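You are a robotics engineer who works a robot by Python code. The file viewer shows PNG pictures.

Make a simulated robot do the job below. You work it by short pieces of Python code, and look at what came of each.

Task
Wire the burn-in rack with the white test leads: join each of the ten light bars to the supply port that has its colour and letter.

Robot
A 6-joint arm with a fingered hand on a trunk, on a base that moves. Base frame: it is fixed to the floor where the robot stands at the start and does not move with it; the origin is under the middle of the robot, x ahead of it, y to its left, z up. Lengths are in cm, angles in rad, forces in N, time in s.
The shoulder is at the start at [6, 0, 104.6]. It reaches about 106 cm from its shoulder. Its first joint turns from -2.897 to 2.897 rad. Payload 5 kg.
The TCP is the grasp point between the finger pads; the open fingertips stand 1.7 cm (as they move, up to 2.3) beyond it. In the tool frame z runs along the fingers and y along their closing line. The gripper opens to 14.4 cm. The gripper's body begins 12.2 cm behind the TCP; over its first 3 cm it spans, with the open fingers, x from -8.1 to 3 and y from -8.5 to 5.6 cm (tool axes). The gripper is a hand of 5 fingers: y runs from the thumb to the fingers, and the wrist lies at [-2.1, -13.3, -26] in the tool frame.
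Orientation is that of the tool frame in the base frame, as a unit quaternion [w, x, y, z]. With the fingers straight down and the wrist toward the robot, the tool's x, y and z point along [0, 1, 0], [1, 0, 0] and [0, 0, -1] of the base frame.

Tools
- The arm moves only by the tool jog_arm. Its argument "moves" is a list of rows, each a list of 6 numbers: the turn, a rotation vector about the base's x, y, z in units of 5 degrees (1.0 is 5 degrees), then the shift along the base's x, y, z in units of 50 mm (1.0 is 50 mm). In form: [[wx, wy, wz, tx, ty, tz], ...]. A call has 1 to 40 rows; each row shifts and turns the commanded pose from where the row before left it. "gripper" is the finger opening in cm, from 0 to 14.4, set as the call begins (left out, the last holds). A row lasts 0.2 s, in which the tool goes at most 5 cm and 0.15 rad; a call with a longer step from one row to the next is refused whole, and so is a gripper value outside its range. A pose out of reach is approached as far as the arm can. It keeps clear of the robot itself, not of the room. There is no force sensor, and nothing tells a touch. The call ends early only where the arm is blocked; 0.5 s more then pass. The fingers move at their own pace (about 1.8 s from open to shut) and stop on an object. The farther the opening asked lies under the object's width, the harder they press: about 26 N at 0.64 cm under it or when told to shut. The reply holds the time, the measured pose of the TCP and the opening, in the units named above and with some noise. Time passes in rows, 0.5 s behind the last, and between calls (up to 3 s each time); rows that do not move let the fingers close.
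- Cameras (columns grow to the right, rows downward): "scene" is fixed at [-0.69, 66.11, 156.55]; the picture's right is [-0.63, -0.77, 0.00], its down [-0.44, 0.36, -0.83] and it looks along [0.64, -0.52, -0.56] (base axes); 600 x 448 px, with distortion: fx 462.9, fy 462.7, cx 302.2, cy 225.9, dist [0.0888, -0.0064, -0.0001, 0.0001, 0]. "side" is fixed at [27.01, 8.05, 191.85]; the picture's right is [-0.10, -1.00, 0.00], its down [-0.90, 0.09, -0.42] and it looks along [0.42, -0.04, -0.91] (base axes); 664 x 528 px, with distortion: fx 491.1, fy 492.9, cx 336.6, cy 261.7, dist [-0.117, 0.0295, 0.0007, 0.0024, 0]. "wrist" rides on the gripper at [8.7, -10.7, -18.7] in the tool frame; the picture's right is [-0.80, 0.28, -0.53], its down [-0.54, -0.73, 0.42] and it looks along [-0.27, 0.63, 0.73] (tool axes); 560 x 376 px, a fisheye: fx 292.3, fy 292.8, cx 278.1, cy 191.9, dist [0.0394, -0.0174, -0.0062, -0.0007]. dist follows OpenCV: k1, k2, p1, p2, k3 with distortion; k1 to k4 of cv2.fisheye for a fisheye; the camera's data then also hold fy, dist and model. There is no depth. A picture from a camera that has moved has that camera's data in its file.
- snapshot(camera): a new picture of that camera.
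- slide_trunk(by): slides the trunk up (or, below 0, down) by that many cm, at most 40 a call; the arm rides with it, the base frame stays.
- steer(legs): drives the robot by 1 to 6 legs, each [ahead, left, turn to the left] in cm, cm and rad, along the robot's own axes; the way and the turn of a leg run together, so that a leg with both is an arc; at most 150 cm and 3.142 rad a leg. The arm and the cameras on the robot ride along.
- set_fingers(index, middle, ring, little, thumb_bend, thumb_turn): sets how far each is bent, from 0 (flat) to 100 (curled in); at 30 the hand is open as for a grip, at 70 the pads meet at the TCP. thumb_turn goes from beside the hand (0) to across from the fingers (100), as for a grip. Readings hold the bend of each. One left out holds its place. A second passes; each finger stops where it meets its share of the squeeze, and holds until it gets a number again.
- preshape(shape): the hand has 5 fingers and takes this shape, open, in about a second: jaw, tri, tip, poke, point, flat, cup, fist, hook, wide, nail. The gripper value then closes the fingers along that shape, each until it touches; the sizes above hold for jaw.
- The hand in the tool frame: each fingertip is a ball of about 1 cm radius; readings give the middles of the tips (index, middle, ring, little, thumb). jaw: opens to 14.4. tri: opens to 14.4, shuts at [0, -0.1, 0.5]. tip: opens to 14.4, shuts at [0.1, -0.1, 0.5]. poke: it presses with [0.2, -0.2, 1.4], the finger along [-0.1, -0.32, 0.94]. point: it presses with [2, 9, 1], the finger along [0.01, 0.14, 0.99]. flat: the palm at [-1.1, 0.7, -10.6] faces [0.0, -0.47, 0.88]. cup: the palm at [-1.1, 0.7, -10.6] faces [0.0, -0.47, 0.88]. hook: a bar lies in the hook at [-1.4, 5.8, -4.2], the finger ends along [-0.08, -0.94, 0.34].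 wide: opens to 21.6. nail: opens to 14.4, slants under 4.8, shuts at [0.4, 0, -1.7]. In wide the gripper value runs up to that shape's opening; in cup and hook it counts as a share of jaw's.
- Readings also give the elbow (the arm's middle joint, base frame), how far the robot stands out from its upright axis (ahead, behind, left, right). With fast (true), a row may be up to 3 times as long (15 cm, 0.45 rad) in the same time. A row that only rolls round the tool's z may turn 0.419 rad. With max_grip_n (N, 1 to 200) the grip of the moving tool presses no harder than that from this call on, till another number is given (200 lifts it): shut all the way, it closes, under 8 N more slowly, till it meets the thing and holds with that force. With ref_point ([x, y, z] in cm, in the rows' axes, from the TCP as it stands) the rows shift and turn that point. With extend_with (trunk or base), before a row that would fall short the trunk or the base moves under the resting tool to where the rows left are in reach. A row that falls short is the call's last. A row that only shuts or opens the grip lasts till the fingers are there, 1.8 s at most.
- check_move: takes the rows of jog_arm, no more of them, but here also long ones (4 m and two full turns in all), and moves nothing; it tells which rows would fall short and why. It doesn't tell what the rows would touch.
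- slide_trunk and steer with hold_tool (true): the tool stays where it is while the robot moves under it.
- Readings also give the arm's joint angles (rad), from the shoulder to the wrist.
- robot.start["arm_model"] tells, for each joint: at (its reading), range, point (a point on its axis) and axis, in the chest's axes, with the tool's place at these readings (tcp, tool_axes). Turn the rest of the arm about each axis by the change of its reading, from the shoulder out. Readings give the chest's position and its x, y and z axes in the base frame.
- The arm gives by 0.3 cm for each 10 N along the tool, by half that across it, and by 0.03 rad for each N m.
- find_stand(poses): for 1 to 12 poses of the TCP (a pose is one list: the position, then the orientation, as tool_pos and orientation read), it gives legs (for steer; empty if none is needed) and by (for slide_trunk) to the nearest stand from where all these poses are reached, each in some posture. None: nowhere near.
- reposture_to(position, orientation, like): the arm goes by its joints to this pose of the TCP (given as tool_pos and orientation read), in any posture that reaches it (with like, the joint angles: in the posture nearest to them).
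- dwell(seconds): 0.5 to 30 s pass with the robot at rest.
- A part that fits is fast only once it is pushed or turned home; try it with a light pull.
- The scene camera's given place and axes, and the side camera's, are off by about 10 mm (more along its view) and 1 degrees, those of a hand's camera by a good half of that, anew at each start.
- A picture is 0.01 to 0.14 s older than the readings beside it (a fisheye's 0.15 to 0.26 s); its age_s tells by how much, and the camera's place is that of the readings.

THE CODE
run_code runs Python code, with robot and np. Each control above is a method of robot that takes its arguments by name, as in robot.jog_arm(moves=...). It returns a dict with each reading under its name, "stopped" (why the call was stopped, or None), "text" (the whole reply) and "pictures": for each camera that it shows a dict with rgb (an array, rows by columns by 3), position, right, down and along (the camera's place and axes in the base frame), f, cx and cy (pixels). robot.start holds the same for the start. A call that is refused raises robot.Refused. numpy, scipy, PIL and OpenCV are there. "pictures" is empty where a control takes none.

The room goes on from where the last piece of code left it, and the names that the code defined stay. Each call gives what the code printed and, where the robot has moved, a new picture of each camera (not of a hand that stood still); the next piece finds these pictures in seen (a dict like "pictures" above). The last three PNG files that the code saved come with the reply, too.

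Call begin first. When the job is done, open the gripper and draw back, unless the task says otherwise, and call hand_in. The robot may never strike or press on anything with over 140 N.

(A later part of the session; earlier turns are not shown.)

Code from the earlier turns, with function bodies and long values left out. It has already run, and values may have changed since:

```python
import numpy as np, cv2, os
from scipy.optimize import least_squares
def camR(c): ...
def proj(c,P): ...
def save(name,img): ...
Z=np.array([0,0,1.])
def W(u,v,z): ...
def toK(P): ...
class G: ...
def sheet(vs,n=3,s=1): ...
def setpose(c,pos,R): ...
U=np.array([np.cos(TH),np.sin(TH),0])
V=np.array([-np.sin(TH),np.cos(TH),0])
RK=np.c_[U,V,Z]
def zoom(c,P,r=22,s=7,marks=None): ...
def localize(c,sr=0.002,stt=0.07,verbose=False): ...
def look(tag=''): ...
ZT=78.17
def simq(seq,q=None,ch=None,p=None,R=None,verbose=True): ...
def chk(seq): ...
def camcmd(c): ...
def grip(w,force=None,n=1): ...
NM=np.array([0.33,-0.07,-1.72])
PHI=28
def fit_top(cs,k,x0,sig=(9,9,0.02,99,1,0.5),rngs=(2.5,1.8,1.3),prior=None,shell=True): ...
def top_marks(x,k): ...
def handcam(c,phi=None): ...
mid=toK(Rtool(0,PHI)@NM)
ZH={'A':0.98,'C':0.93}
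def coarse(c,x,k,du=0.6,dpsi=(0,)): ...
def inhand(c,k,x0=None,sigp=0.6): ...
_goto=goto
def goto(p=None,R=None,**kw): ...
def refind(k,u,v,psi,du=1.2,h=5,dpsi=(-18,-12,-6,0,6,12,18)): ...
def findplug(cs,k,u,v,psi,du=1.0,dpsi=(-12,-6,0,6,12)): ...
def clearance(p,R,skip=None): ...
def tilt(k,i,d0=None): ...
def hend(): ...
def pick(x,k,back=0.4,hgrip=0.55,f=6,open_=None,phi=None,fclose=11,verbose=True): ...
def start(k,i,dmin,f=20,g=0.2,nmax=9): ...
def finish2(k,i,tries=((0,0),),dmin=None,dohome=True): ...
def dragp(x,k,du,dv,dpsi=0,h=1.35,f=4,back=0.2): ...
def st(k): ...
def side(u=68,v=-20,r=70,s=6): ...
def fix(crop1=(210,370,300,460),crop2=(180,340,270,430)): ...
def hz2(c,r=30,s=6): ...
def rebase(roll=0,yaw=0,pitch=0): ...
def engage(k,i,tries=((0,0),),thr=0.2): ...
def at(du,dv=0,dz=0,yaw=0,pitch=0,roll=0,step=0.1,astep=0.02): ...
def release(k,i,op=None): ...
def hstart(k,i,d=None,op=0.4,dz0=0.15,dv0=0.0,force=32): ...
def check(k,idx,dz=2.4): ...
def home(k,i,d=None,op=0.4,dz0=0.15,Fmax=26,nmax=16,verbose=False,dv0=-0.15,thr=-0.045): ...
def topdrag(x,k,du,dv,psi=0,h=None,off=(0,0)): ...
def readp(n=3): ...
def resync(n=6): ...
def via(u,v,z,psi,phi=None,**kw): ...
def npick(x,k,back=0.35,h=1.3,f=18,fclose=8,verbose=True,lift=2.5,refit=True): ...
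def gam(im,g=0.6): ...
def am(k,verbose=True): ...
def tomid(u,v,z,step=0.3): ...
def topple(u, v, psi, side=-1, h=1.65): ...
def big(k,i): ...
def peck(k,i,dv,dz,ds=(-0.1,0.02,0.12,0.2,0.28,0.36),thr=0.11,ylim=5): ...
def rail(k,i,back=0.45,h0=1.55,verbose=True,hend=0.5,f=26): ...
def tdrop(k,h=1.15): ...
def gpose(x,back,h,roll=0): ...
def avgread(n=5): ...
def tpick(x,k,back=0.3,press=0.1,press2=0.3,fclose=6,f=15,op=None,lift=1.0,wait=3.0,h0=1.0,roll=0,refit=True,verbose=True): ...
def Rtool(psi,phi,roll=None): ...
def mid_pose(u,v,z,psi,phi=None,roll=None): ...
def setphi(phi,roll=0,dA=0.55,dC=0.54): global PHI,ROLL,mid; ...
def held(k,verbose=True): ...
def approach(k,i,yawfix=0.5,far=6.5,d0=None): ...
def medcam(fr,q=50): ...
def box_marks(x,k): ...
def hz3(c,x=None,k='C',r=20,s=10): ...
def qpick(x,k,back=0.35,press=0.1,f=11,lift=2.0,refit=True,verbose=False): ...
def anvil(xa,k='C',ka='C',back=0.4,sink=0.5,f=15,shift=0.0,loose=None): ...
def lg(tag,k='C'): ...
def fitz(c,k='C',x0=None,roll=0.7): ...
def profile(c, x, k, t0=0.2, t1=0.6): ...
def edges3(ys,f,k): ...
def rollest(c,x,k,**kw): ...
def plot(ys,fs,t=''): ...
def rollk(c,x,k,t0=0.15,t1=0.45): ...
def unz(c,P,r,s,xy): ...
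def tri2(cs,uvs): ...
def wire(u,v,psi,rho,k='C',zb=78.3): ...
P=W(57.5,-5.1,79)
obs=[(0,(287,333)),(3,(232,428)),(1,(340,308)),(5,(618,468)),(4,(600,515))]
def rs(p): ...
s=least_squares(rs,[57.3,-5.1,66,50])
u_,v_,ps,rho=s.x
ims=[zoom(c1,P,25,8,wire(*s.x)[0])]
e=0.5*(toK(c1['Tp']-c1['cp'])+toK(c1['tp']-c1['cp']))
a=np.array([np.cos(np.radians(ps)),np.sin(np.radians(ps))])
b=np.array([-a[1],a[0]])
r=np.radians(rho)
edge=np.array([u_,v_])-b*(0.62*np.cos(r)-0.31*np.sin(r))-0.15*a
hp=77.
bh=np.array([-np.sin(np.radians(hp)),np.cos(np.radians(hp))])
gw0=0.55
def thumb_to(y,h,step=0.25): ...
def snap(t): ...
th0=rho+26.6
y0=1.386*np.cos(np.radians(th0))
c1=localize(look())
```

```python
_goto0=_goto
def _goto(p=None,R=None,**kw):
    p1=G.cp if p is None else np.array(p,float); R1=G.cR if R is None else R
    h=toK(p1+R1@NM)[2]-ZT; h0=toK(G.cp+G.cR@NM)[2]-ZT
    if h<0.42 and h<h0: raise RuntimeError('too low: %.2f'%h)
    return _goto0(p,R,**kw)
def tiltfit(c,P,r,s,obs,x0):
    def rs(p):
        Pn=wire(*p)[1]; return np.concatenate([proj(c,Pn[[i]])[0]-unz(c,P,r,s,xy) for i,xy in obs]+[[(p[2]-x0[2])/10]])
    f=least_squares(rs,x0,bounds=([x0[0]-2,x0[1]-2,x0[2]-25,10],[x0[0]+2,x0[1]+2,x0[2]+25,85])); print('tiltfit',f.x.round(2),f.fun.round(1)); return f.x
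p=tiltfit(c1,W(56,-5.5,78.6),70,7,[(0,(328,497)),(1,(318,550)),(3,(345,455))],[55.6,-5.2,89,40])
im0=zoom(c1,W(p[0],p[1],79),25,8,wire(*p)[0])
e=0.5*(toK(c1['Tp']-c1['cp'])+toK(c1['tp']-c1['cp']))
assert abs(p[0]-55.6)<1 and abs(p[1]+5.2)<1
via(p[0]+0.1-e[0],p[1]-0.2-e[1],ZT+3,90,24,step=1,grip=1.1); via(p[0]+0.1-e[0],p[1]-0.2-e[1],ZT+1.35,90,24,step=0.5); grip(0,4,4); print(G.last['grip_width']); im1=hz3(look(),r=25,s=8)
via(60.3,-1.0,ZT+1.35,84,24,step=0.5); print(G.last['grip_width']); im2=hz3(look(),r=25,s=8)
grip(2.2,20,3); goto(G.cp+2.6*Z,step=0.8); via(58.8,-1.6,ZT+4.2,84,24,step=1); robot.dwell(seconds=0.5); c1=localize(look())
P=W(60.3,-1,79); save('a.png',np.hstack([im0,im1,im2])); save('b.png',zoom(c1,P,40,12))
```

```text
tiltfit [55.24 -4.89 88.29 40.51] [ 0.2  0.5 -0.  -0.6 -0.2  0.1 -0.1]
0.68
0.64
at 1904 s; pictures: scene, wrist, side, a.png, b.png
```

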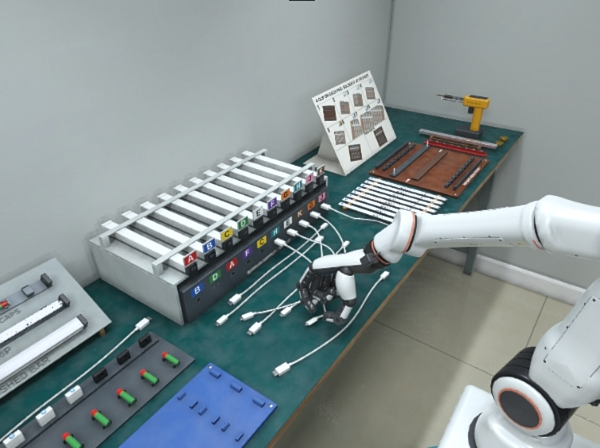

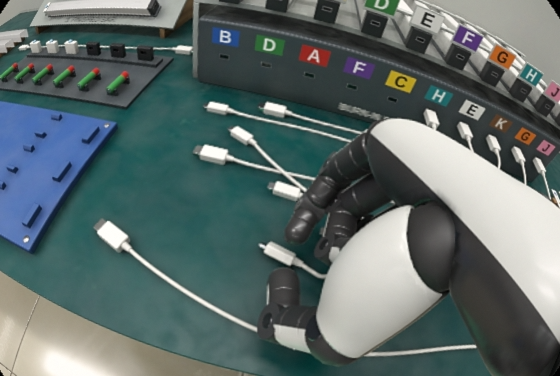

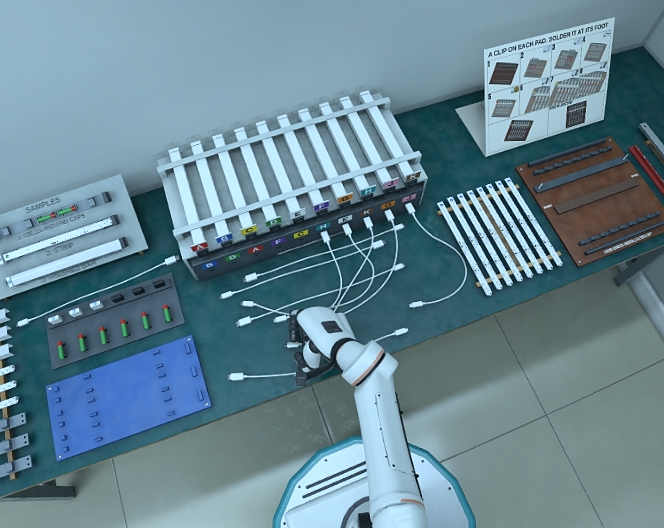

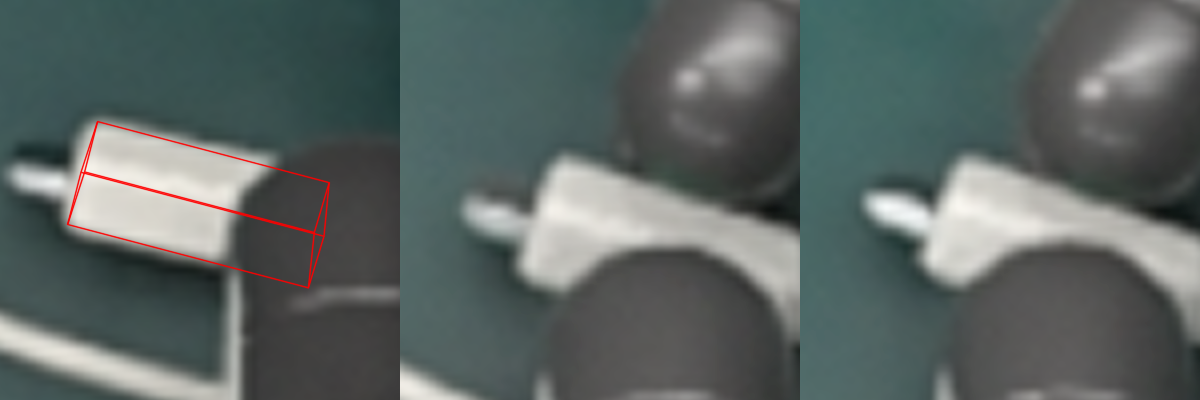

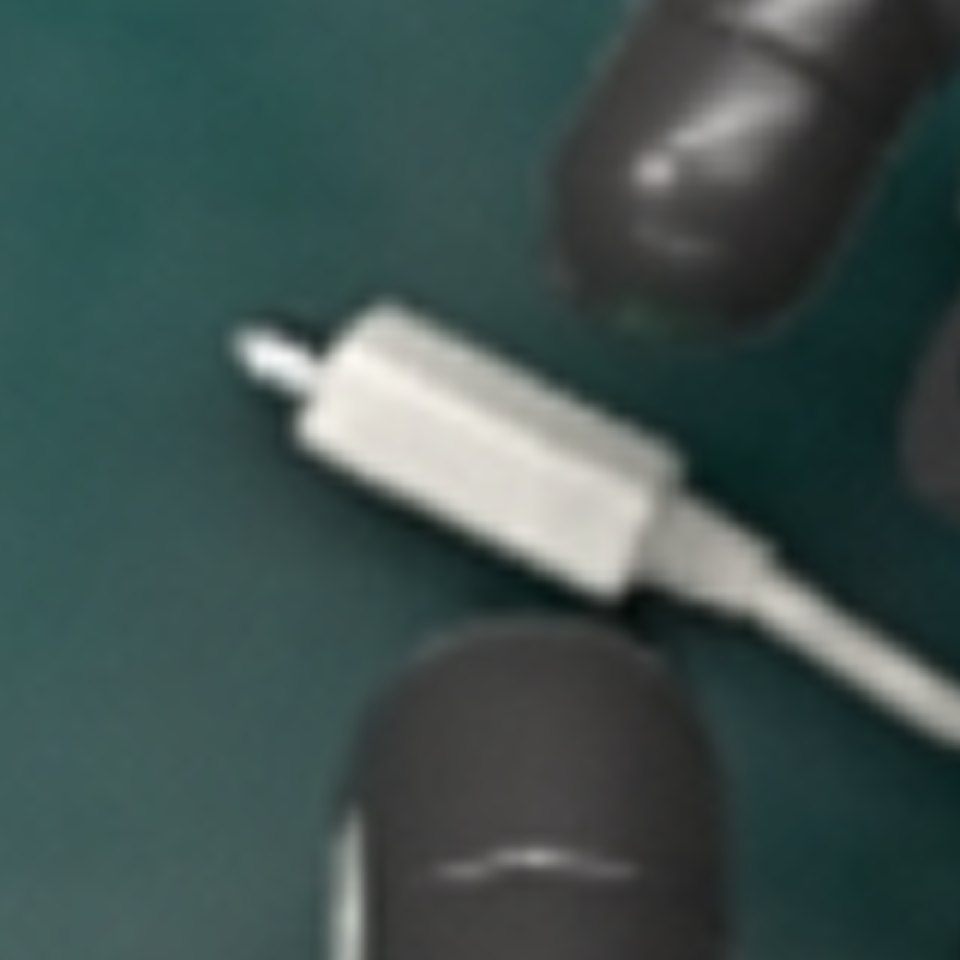

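```python
p=tiltfit(c1,P,40,12,[(0,(350,357)),(1,(297,437)),(3,(385,300)),(4,(645,495)),(5,(617,600)),(7,(685,458))],[60.3,-1,76,45])
assert abs(p[0]-60.3)<1 and abs(p[1]+1)<1 and 25<p[3]<65
def wedge(p,e,hp=None,back=0.15,gw0=0.55,f=6):
    global ims
    u_,v_,ps,rho=p; hp=ps if hp is None else hp; ims=[]
    a=np.array([np.cos(np.radians(ps)),np.sin(np.radians(ps))]); b=np.array([-a[1],a[0]]); r=np.radians(rho)
    edge=np.array([u_,v_])-b*(0.62*np.cos(r)-0.31*np.sin(r))-back*a; bh=np.array([-np.sin(np.radians(hp)),np.cos(np.radians(hp))])
    def thumb_to(y,h,step=0.2):
        m=edge+b*y-bh*(gw0+2)/2-e[:2]; goto(*mid_pose(*m,ZT+h-e[2],hp),step=step,tol=1.2,check=False)
    def snap(t):
        c=look(); print(t,'gw',c['gw'],'rd',toK(c['tp']-c['cp']).round(2)); hc=handcam(c); ims.append(gam(zoom(hc,hc['TR']@NM+0.6*U+0.8*V,33,6),0.8))
    th0=rho+26.6; y0=1.386*np.cos(np.radians(th0)); grip(gw0,f,3)
    thumb_to(y0-0.1,3.6,1.0); thumb_to(y0-0.1,2.5,0.5); snap('above')
    for th in np.linspace(th0,27,4)[1:]:
        thumb_to(1.386*np.cos(np.radians(th))-0.05,1.386*np.sin(np.radians(th))+0.88); snap(round(th))
    for y,h in ((1.55,1.42),(1.8,1.25),(1.95,1.05),(2.0,0.85)):
        thumb_to(y,h); snap((y,h))
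e=0.5*(toK(c1['Tp']-c1['cp'])+toK(c1['tp']-c1['cp'])); print(e)
wedge(p,e)
save('a.png',sheet(ims,4))
```

```text
tiltfit [60.73 -1.02 74.8  39.62] [-1.4 -0.4  0.2 -0.9 -0.6  0.2  1.1  1.8  0.4 -0.9  0.3 -0.  -0.1]
[-0.003  0.019 -0.072]
above gw 0.59 rd [ 0.03  0.14 -0.03]
53 gw 0.6 rd [ 0.02  0.23 -0.09]
40 gw 0.67 rd [0.13 0.17 0.13]
27 gw 0.66 rd [0.06 0.11 0.24]
(1.55, 1.42) gw 0.63 rd [0.08 0.07 0.38]
(1.8, 1.25) gw 0.65 rd [ 0.03 -0.15  0.55]
(1.95, 1.05) gw 0.7 rd [ 0.17 -0.2   0.75]
(2.0, 0.85) gw 0.71 rd [ 0.29 -0.16  0.85]
at 1914 s; pictures: scene, wrist, side, a.png
```

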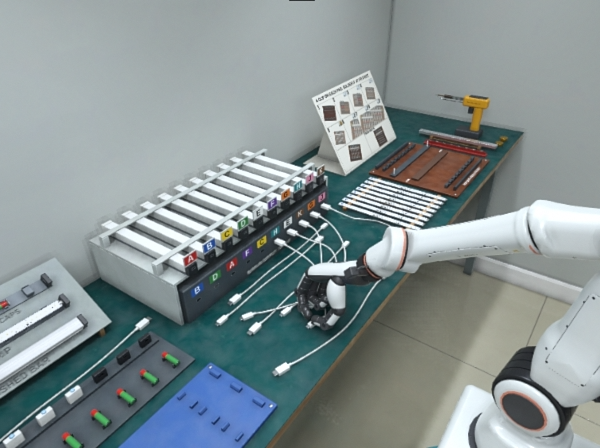

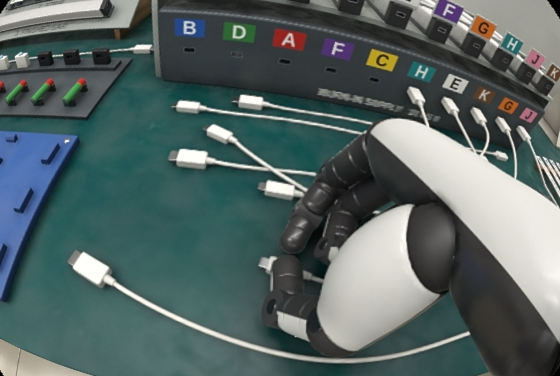

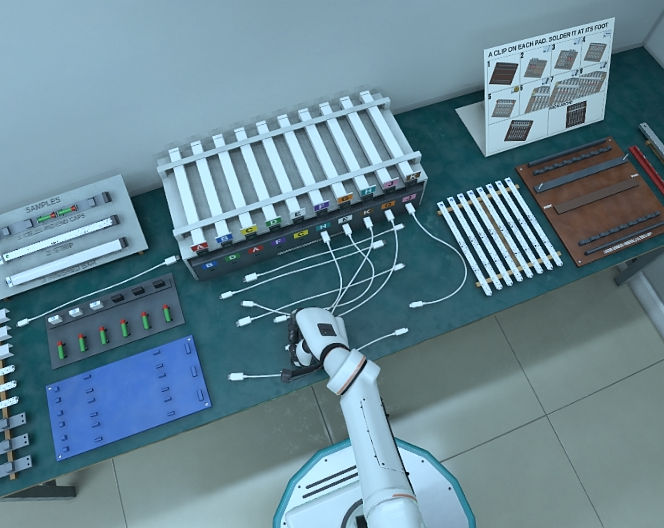

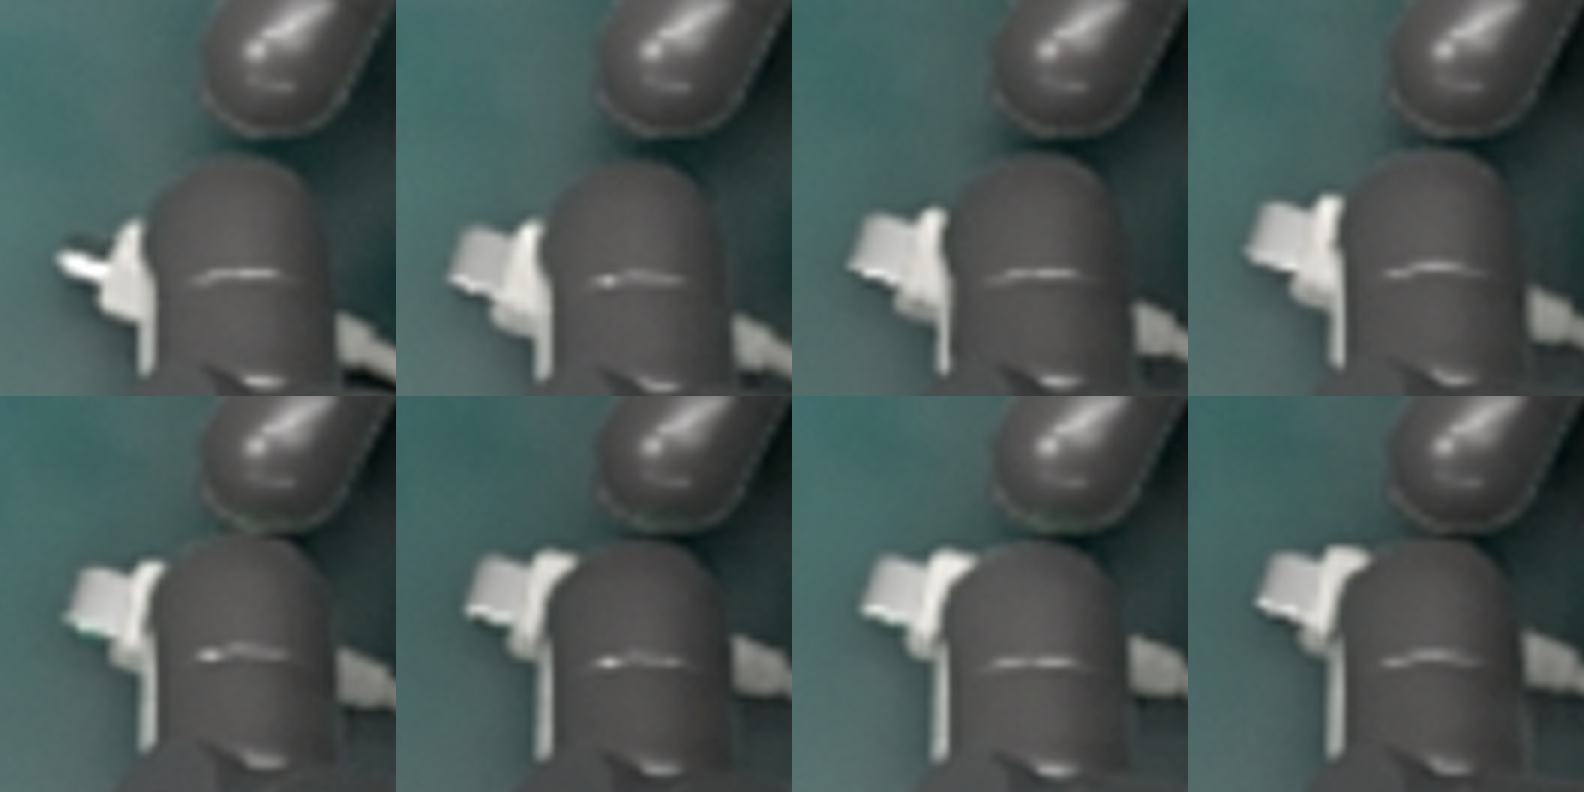

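```python
ims=[]
def snap(t):
    c=look(); print(t,'gw',c['gw'],'rd',toK(c['tp']-c['cp']).round(2),'h %.2f'%(toK(G.p+G.R@NM)[2]-ZT),c['tips'][[0,4]].ravel()); hc=handcam(c); ims.append(gam(zoom(hc,hc['TR']@NM+0.6*U+0.4*V,33,6),0.8)); return toK(c['tp']-c['cp'])[2]
goto(G.cp+0.15*Z,step=0.15,tol=1.2,check=False); snap('ease')
for g in (0.95,1.3):
    grip(g,20,2); d=snap(g)
    if d<0.35: break
save('a.png',sheet(ims,4))
```

```text
ease gw 0.71 rd [ 0.33 -0.12  0.75] h 1.83 [ 0.47  1.4  -1.67  0.29 -1.25 -1.8 ]
0.95 gw 1.21 rd [ 0.29 -0.11  0.8 ] h 1.88 [ 0.41  1.52 -1.54  0.18 -1.81 -1.78]
1.3 gw 1.51 rd [-0.04  0.    0.08] h 1.16 [ 0.36  1.66 -1.64  0.28 -1.96 -1.73]
at 1917 s; pictures: scene, wrist, side, a.png
```

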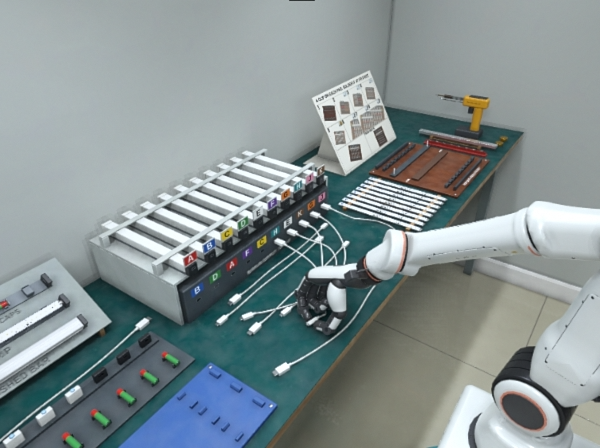

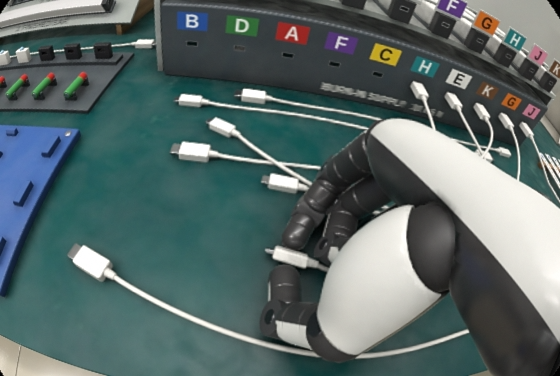

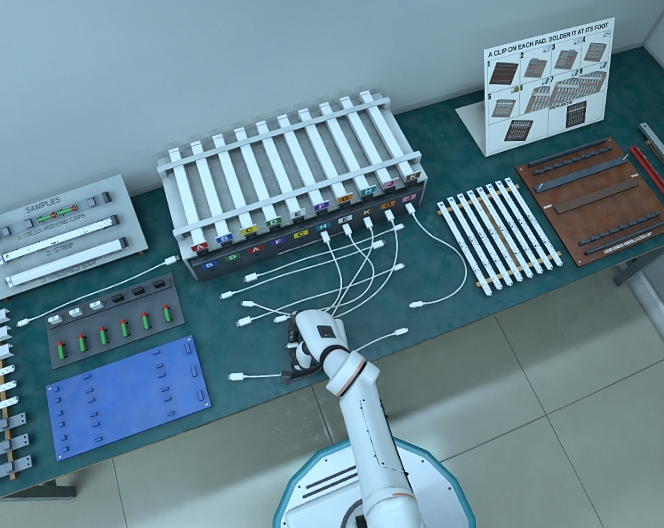

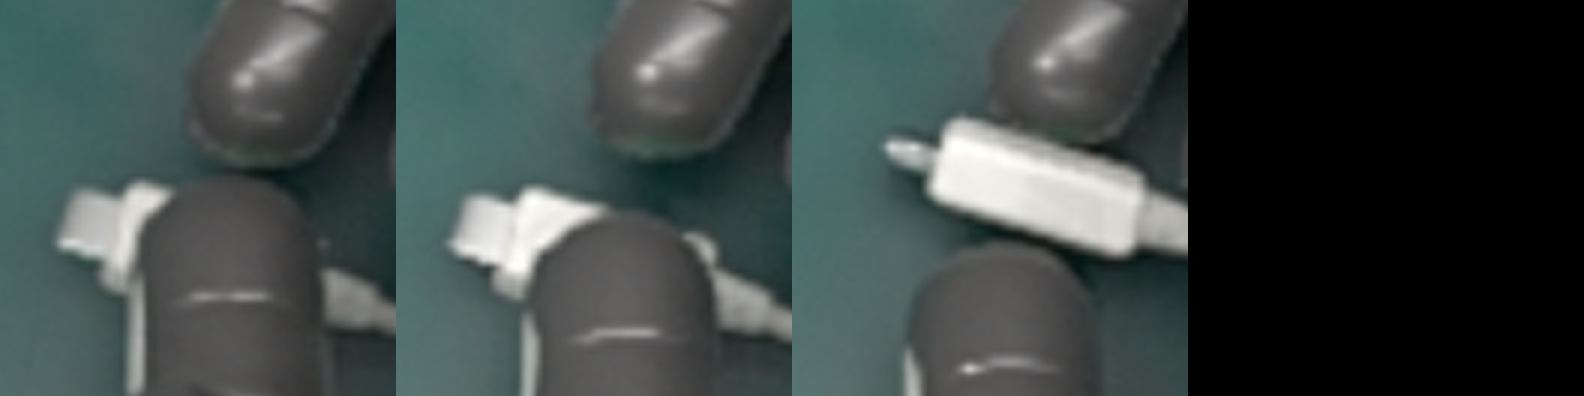

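```python
p0=toK(G.cp+G.cR@NM); print(p0)
via(p0[0]+0.3,p0[1]-0.3,ZT+1.3,76,24,step=0.4); grip(0,4,5); ims=[]; snap('pinch')
A0=np.array([80.3,-28.7]); dirn=np.array([np.cos(np.radians(120)),np.sin(np.radians(120))])
for d in (33.8,35.0,36.0,36.8):
    m=A0+dirn*d; via(m[0],m[1],ZT+1.4,112,24,step=0.4,astep=0.06); robot.dwell(seconds=0.5); snap(d)
    if G.last['grip_width']<0.2: break
save('a.png',sheet(ims,4)); save('b.png',fix((220,380,260,420),(200,360,240,400)))
```

```text
[60.264 -1.068 79.242]
pinch gw 0.67 rd [-0.04  0.03  0.14] h 1.44 [ 0.37  1.3  -1.6   0.3  -1.59 -1.77]
33.8 gw 0.72 rd [-0.02 -0.09 -0.01] h 1.39 [ 0.37  1.3  -1.6   0.32 -1.51 -1.89]
35.0 gw 0.64 rd [ 0.18 -0.03 -0.  ] h 1.40 [ 0.37  1.3  -1.6   0.32 -1.51 -1.89]
36.0 gw 0.64 rd [ 0.13 -0.03  0.01] h 1.41 [ 0.37  1.3  -1.6   0.32 -1.51 -1.89]
36.8 gw 0.68 rd [ 0.1  -0.08 -0.  ] h 1.40 [ 0.37  1.3  -1.6   0.32 -1.51 -1.89]
at 1927 s; pictures: scene, wrist, side, a.png, b.png
```

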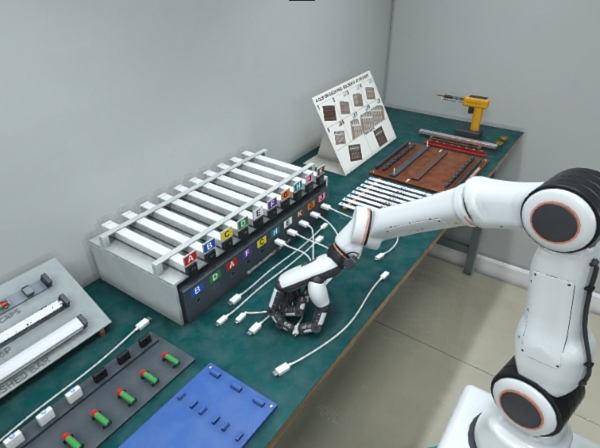

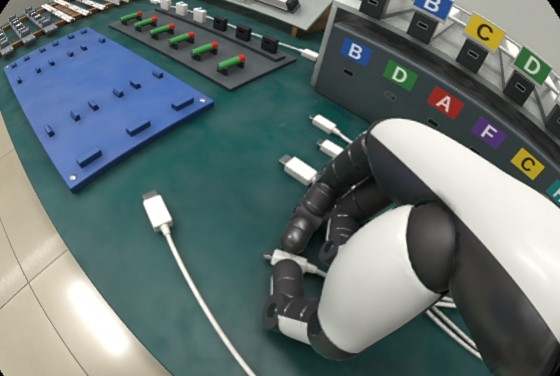

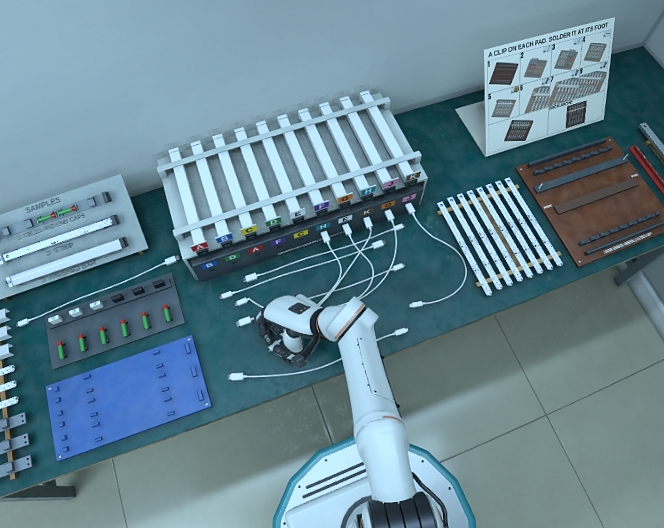

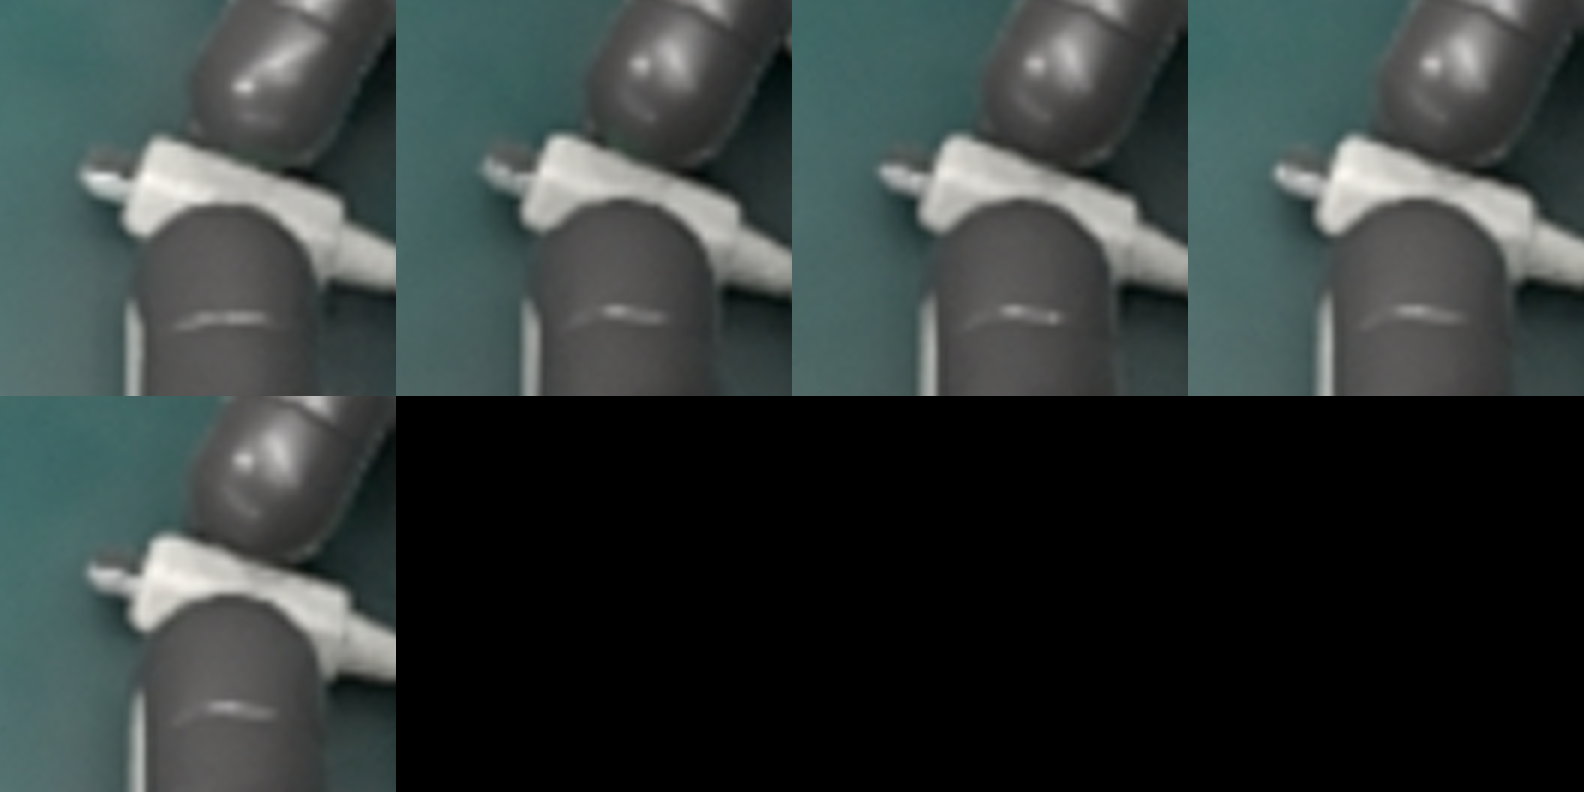

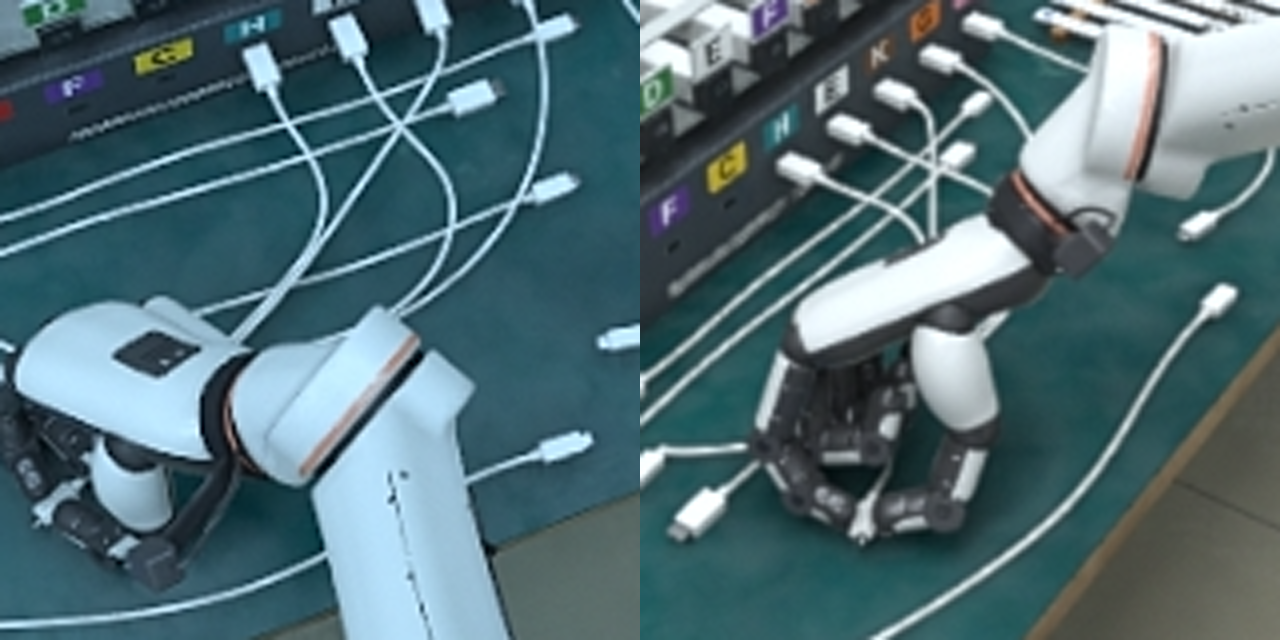

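```python
ims=[]; m=A0+dirn*37.2
seq=[mid_pose(m[0],m[1],ZT+3.4,114,24,-33)]; print(simq(seq),chk(seq)[:80])
goto(*mid_pose(m[0],m[1],ZT+3.4,114,24,-10),step=0.4,astep=0.06); goto(*seq[0],step=0.4,astep=0.06); robot.dwell(seconds=1.0); snap('rolled')
m=A0+dirn*36.6; goto(*mid_pose(m[0],m[1],ZT+3.1,114,24,-33),step=0.3); grip(1.5,20,2); robot.dwell(seconds=0.5); snap('open')
via(61,2.5,ZT+5,100,24,step=1,grip=2.4); robot.dwell(seconds=0.5); c1=localize(look()); P=W(62,2.6,78.7)
save('a.png',sheet(ims,4)); save('b.png',zoom(c1,P,60,8))
```

```text
[62.44   4.282 80.178] [ 0.398  0.     0.     2.442  1.361  1.266 -2.403] E 0.00 marg 0.12 q6min 0.96 wrist [ 45.939 -16.741  92.138]
True every row is in reach
fingertips at the last pose, as now bent (base frame): [[5
rolled gw 0.59 rd [-0.03  0.07 -0.04] h 3.36 [ 0.37  1.34 -1.6   0.32 -1.51 -1.89]
open gw 1.5 rd [0.12 0.05 0.05] h 3.15 [ 0.4   1.94 -1.46  0.23 -1.83 -1.8 ]
at 1937 s; pictures: scene, wrist, side, a.png, b.png
```

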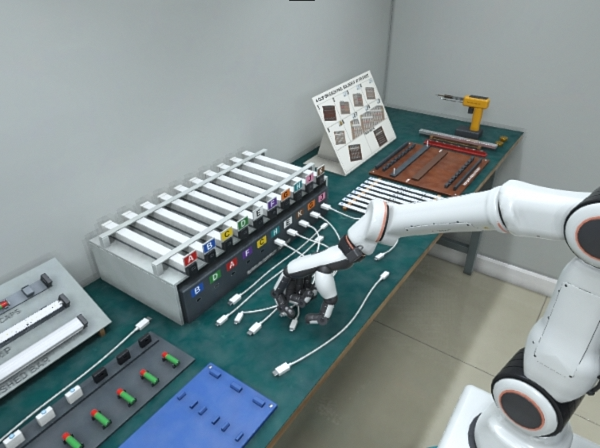

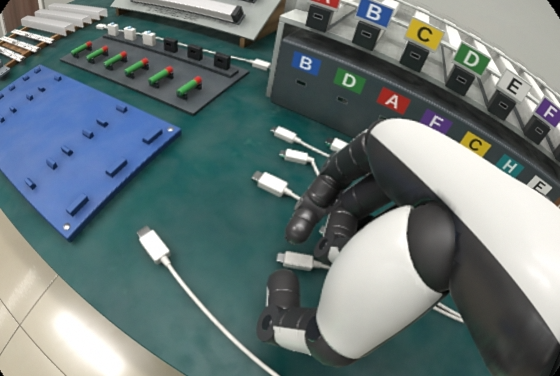

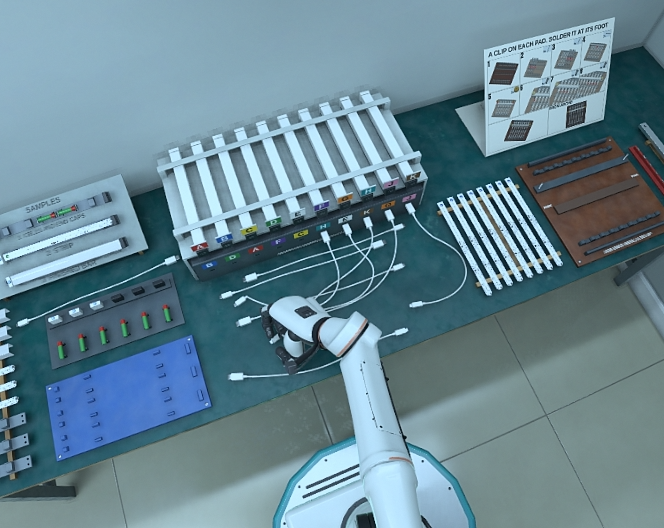

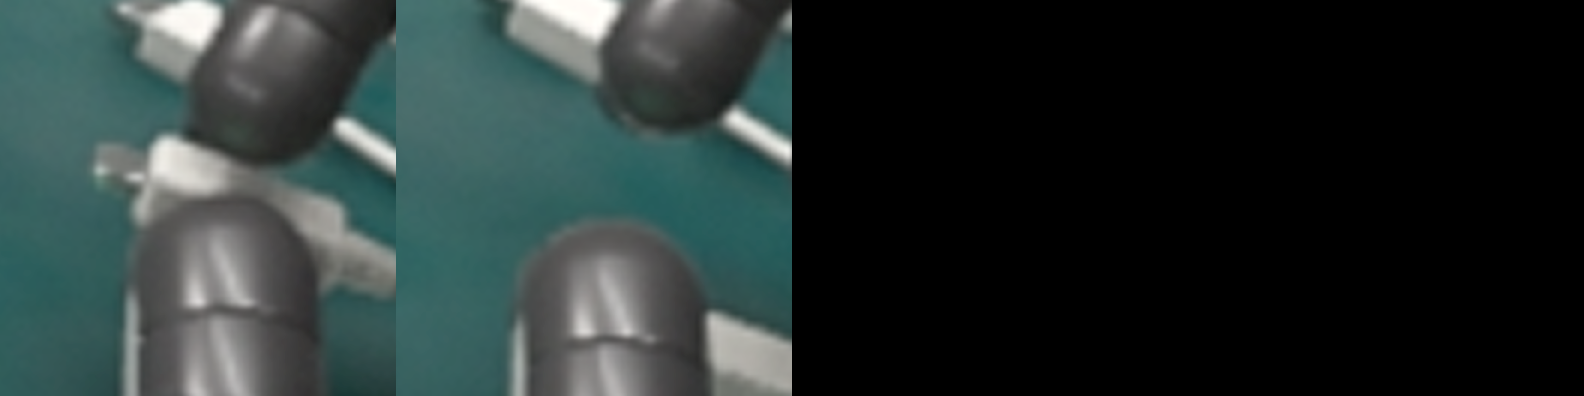

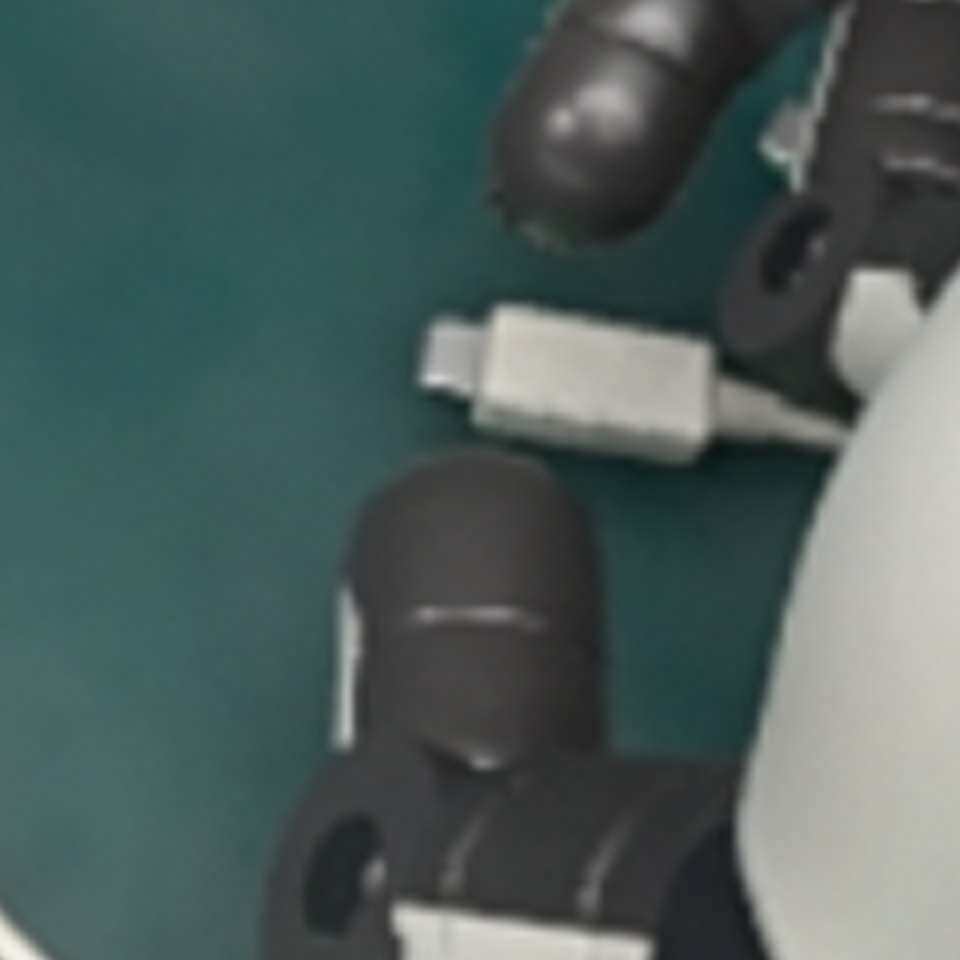

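```python
def anvil(xa,k='C',ka='C',back=0.4,hg=1.22,f=12,loose=None,dC=0.05):
    global ims
    ims=[]; es=[]; top={'C':0.7,'A':0.85}[ka]; wd={'A':1.6,'C':1.27}[k]
    def E(): es.append(toK(G.p+G.R@NM-G.cp-G.cR@NM)); return np.mean(es[-4:],0)
    def lg(tag):
        c=look(); xi,n,mad,pt,Rt=inhand(c,k,G.xi); hh=toK(G.p+G.R@NM)[2]-ZT; t=c['tips'][[0,4]]; tm=toK(Rtool(0,PHI)@t.mean(0))-mid
        if n>10: G.xi=xi
        print(' %s gw %.2f h %.2f'%(tag,c['gw'],hh),'rel',(xi[:3]-mid[:3]).round(2),'yaw %.1f'%xi[3],n,'tm',tm.round(2)); ims.append(hz3(c,r=25,s=8)); return c
    psi=xa[3]; a=np.array([np.cos(np.radians(psi)),np.sin(np.radians(psi))]); b=np.array([-a[1],a[0]]); a3=a[0]*U+a[1]*V
    via(*(xa[:2]-4.6*a),ZT+top+2.2,psi,step=1.2,astep=0.08); E(); via(*(xa[:2]-4.0*a),ZT+top+1.8,psi,step=0.6); e=E(); robot.dwell(seconds=0.5)
    c=held(k); cc=camcmd(c); cc=setpose(c,cc['position']+RK@e,camR(cc)); y=coarse(cc,xa,ka,0.9,(-8,-4,0,4,8)); y,n,mad=fit_top([cc],ka,y,sig=(9,9,0.02,99,0.5,0.5),shell=False)
    print('anvil refit',(y-xa).round(2),n,mad,'e',e.round(2)); ims.append(zoom(cc,W(*y[:3])-1.5*a3,40,5,top_marks(y,ka)[:1]))
    if not(n>15 and mad<0.6): save('a.png',ims[0]); raise RuntimeError('anvil not found')
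    G.xa=y.copy(); psi=y[3]-0.7*G.xi[3]; rel=G.xi[:2]-mid[:2]; m=y[:2]-rel[0]*a-e[:2]
    via(*m,ZT+top+1.65-e[2],psi,step=1.0); via(*m,ZT+top+1.0-e[2],psi,step=0.25); lg('touch')
    grip(loose or wd+0.1,20,3); G.xi[1]=mid[1]; c=lg('loose')
    rel=G.xi[:2]-mid[:2]; d=np.clip(rel[0]-back,-0.5,0.5)*a+np.clip(rel[1]-0.05,-0.15,0.15)*b; dy=np.clip(G.xi[3],-6,6)
    via(*(m+d),ZT+hg+top-0.7-e[2],psi+dy,step=0.2); ZH[k]=mid[2]-dC; G.xi[:4]=np.r_[mid[0]+back,mid[1],ZH[k],0]; lg('low')
    grip(0,4,5); lg('shut'); goto(G.cp+0.5*Z,step=0.25); goto(G.cp+1.0*Z,step=0.5); goto(G.cp-4.0*a3+0.3*Z,step=0.8); robot.dwell(seconds=0.5); c=lg('lift')
    cc=camcmd(c); z=coarse(cc,y,ka,0.6,(-8,-4,0,4,8)); z,n,mad=fit_top([cc],ka,z,sig=(9,9,0.02,99,0.5,0.5),shell=False); print('anvil after',(z-y).round(2),n,mad)
    if n>15 and mad<0.6: G.xa=z
    else: raise RuntimeError('anvil not seen after')
    grip(0,f,3); c=lg('firm'); r=rollk(handcam(c),G.xi,k); print('roll %.1f top %.2f side %.2f sd %.1f'%r); return r
setphi(28,0)
x=findplug([c1],'C',62.7,2.2,108,du=1.2)
c=robot.snapshot(camera='side')['pictures']['side']
xa,im=refind('C',54.7,-25.0,88,du=1.5)
save('a.png',np.hstack([zoom(c1,W(*x[:3]),30,7,top_marks(x,'C')),im]))
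```

```text
plug C [ 63.7    2.04  78.62 108.54   0.02   0.16] 48 0.18
plug C [ 54.54 -26.04  78.62  86.14   0.     0.13] 48 0.16
at 1941 s; pictures: scene, wrist, side, a.png
```

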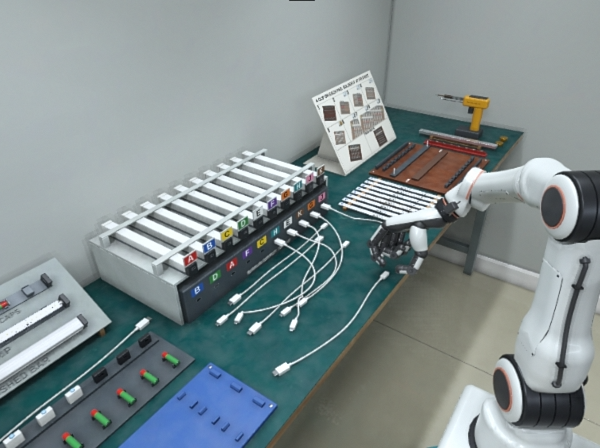

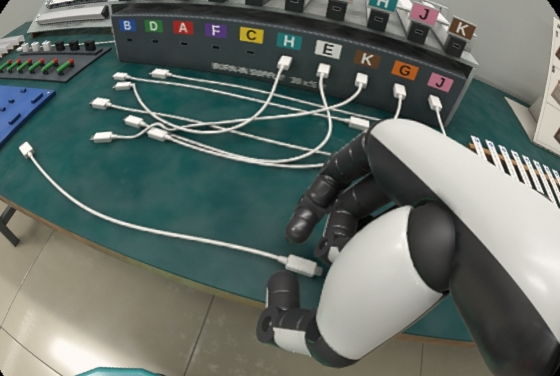

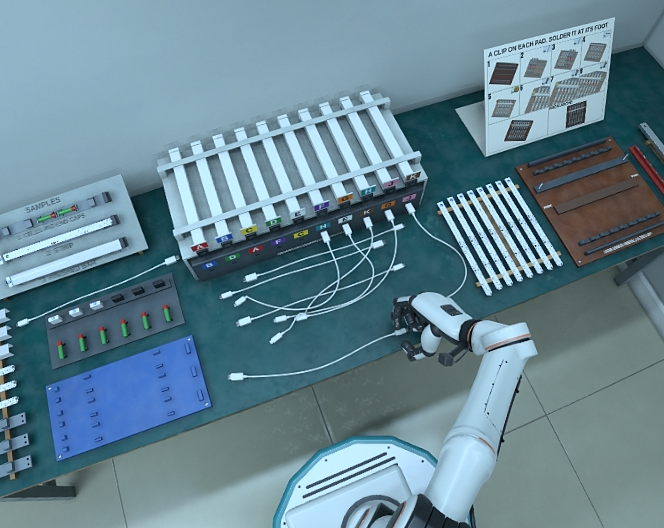

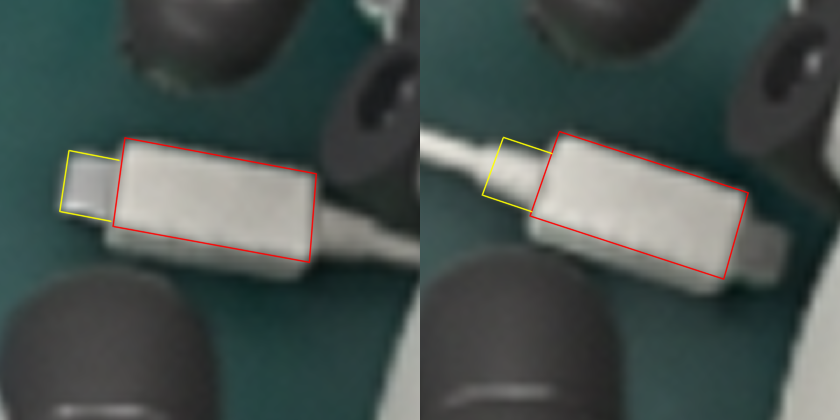

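```python
via(60,-8,85,100,step=2.5)
qpick(x,'C',lift=2.5)
for p in ((59,-3.5,ZT+4,103),(55.5,-11,ZT+4,96),(54.5,-20,ZT+3.5,90)):
    via(*p,step=1.5,astep=0.08); held('C')
r=anvil(xa)
save('a.png',sheet(ims,4))
```

```text
e [ 0.08 -0.01 -0.1 ] refit [-0.11 -0.1  -0.    0.15 -0.01  0.19] 38 0.17
  held gw 0.88 rel [ 0.47 -0.02] yaw 0.6 28
  held gw 0.78 rel [0.51 0.02] yaw 1.9 28
  held gw 0.80 rel [0.53 0.02] yaw 0.2 27
  held gw 0.80 rel [0.53 0.02] yaw 0.4 23
  held gw 0.79 rel [0.53 0.02] yaw 0.3 25
anvil refit [-0.13  0.12 -0.01  0.17 -0.04  0.53] 48 0.33 e [-0.02  0.01 -0.09]
 touch gw 0.80 h 1.83 rel [ 0.53  0.02 -0.54] yaw -0.1 25 tm [0.1  0.1  0.01]
 loose gw 1.41 h 1.78 rel [ 0.23 -0.08 -0.54] yaw -2.8 26 tm [ 0.04 -0.01 -0.04]
 low gw 1.41 h 1.23 rel [ 0.43 -0.38 -0.05] yaw -7.2 17 tm [ 0.04 -0.01 -0.04]
 shut gw 0.86 h 1.22 rel [ 0.3  -0.3  -0.05] yaw -6.5 12 tm [ 0.09  0.06 -0.02]
 lift gw 0.86 h 2.93 rel [-0.03 -0.2  -0.05] yaw -5.6 30 tm [ 0.09  0.06 -0.02]
anvil after [ 0.   -0.12 -0.01  0.64 -0.07  0.52] 46 0.27
 firm gw 0.79 h 2.97 rel [-0.08 -0.28 -0.05] yaw -5.7 30 tm [ 0.02 -0.02 -0.02]
roll 7.6 top 1.15 side 0.41 sd 4.5
at 1971 s; pictures: scene, wrist, side, a.png
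```

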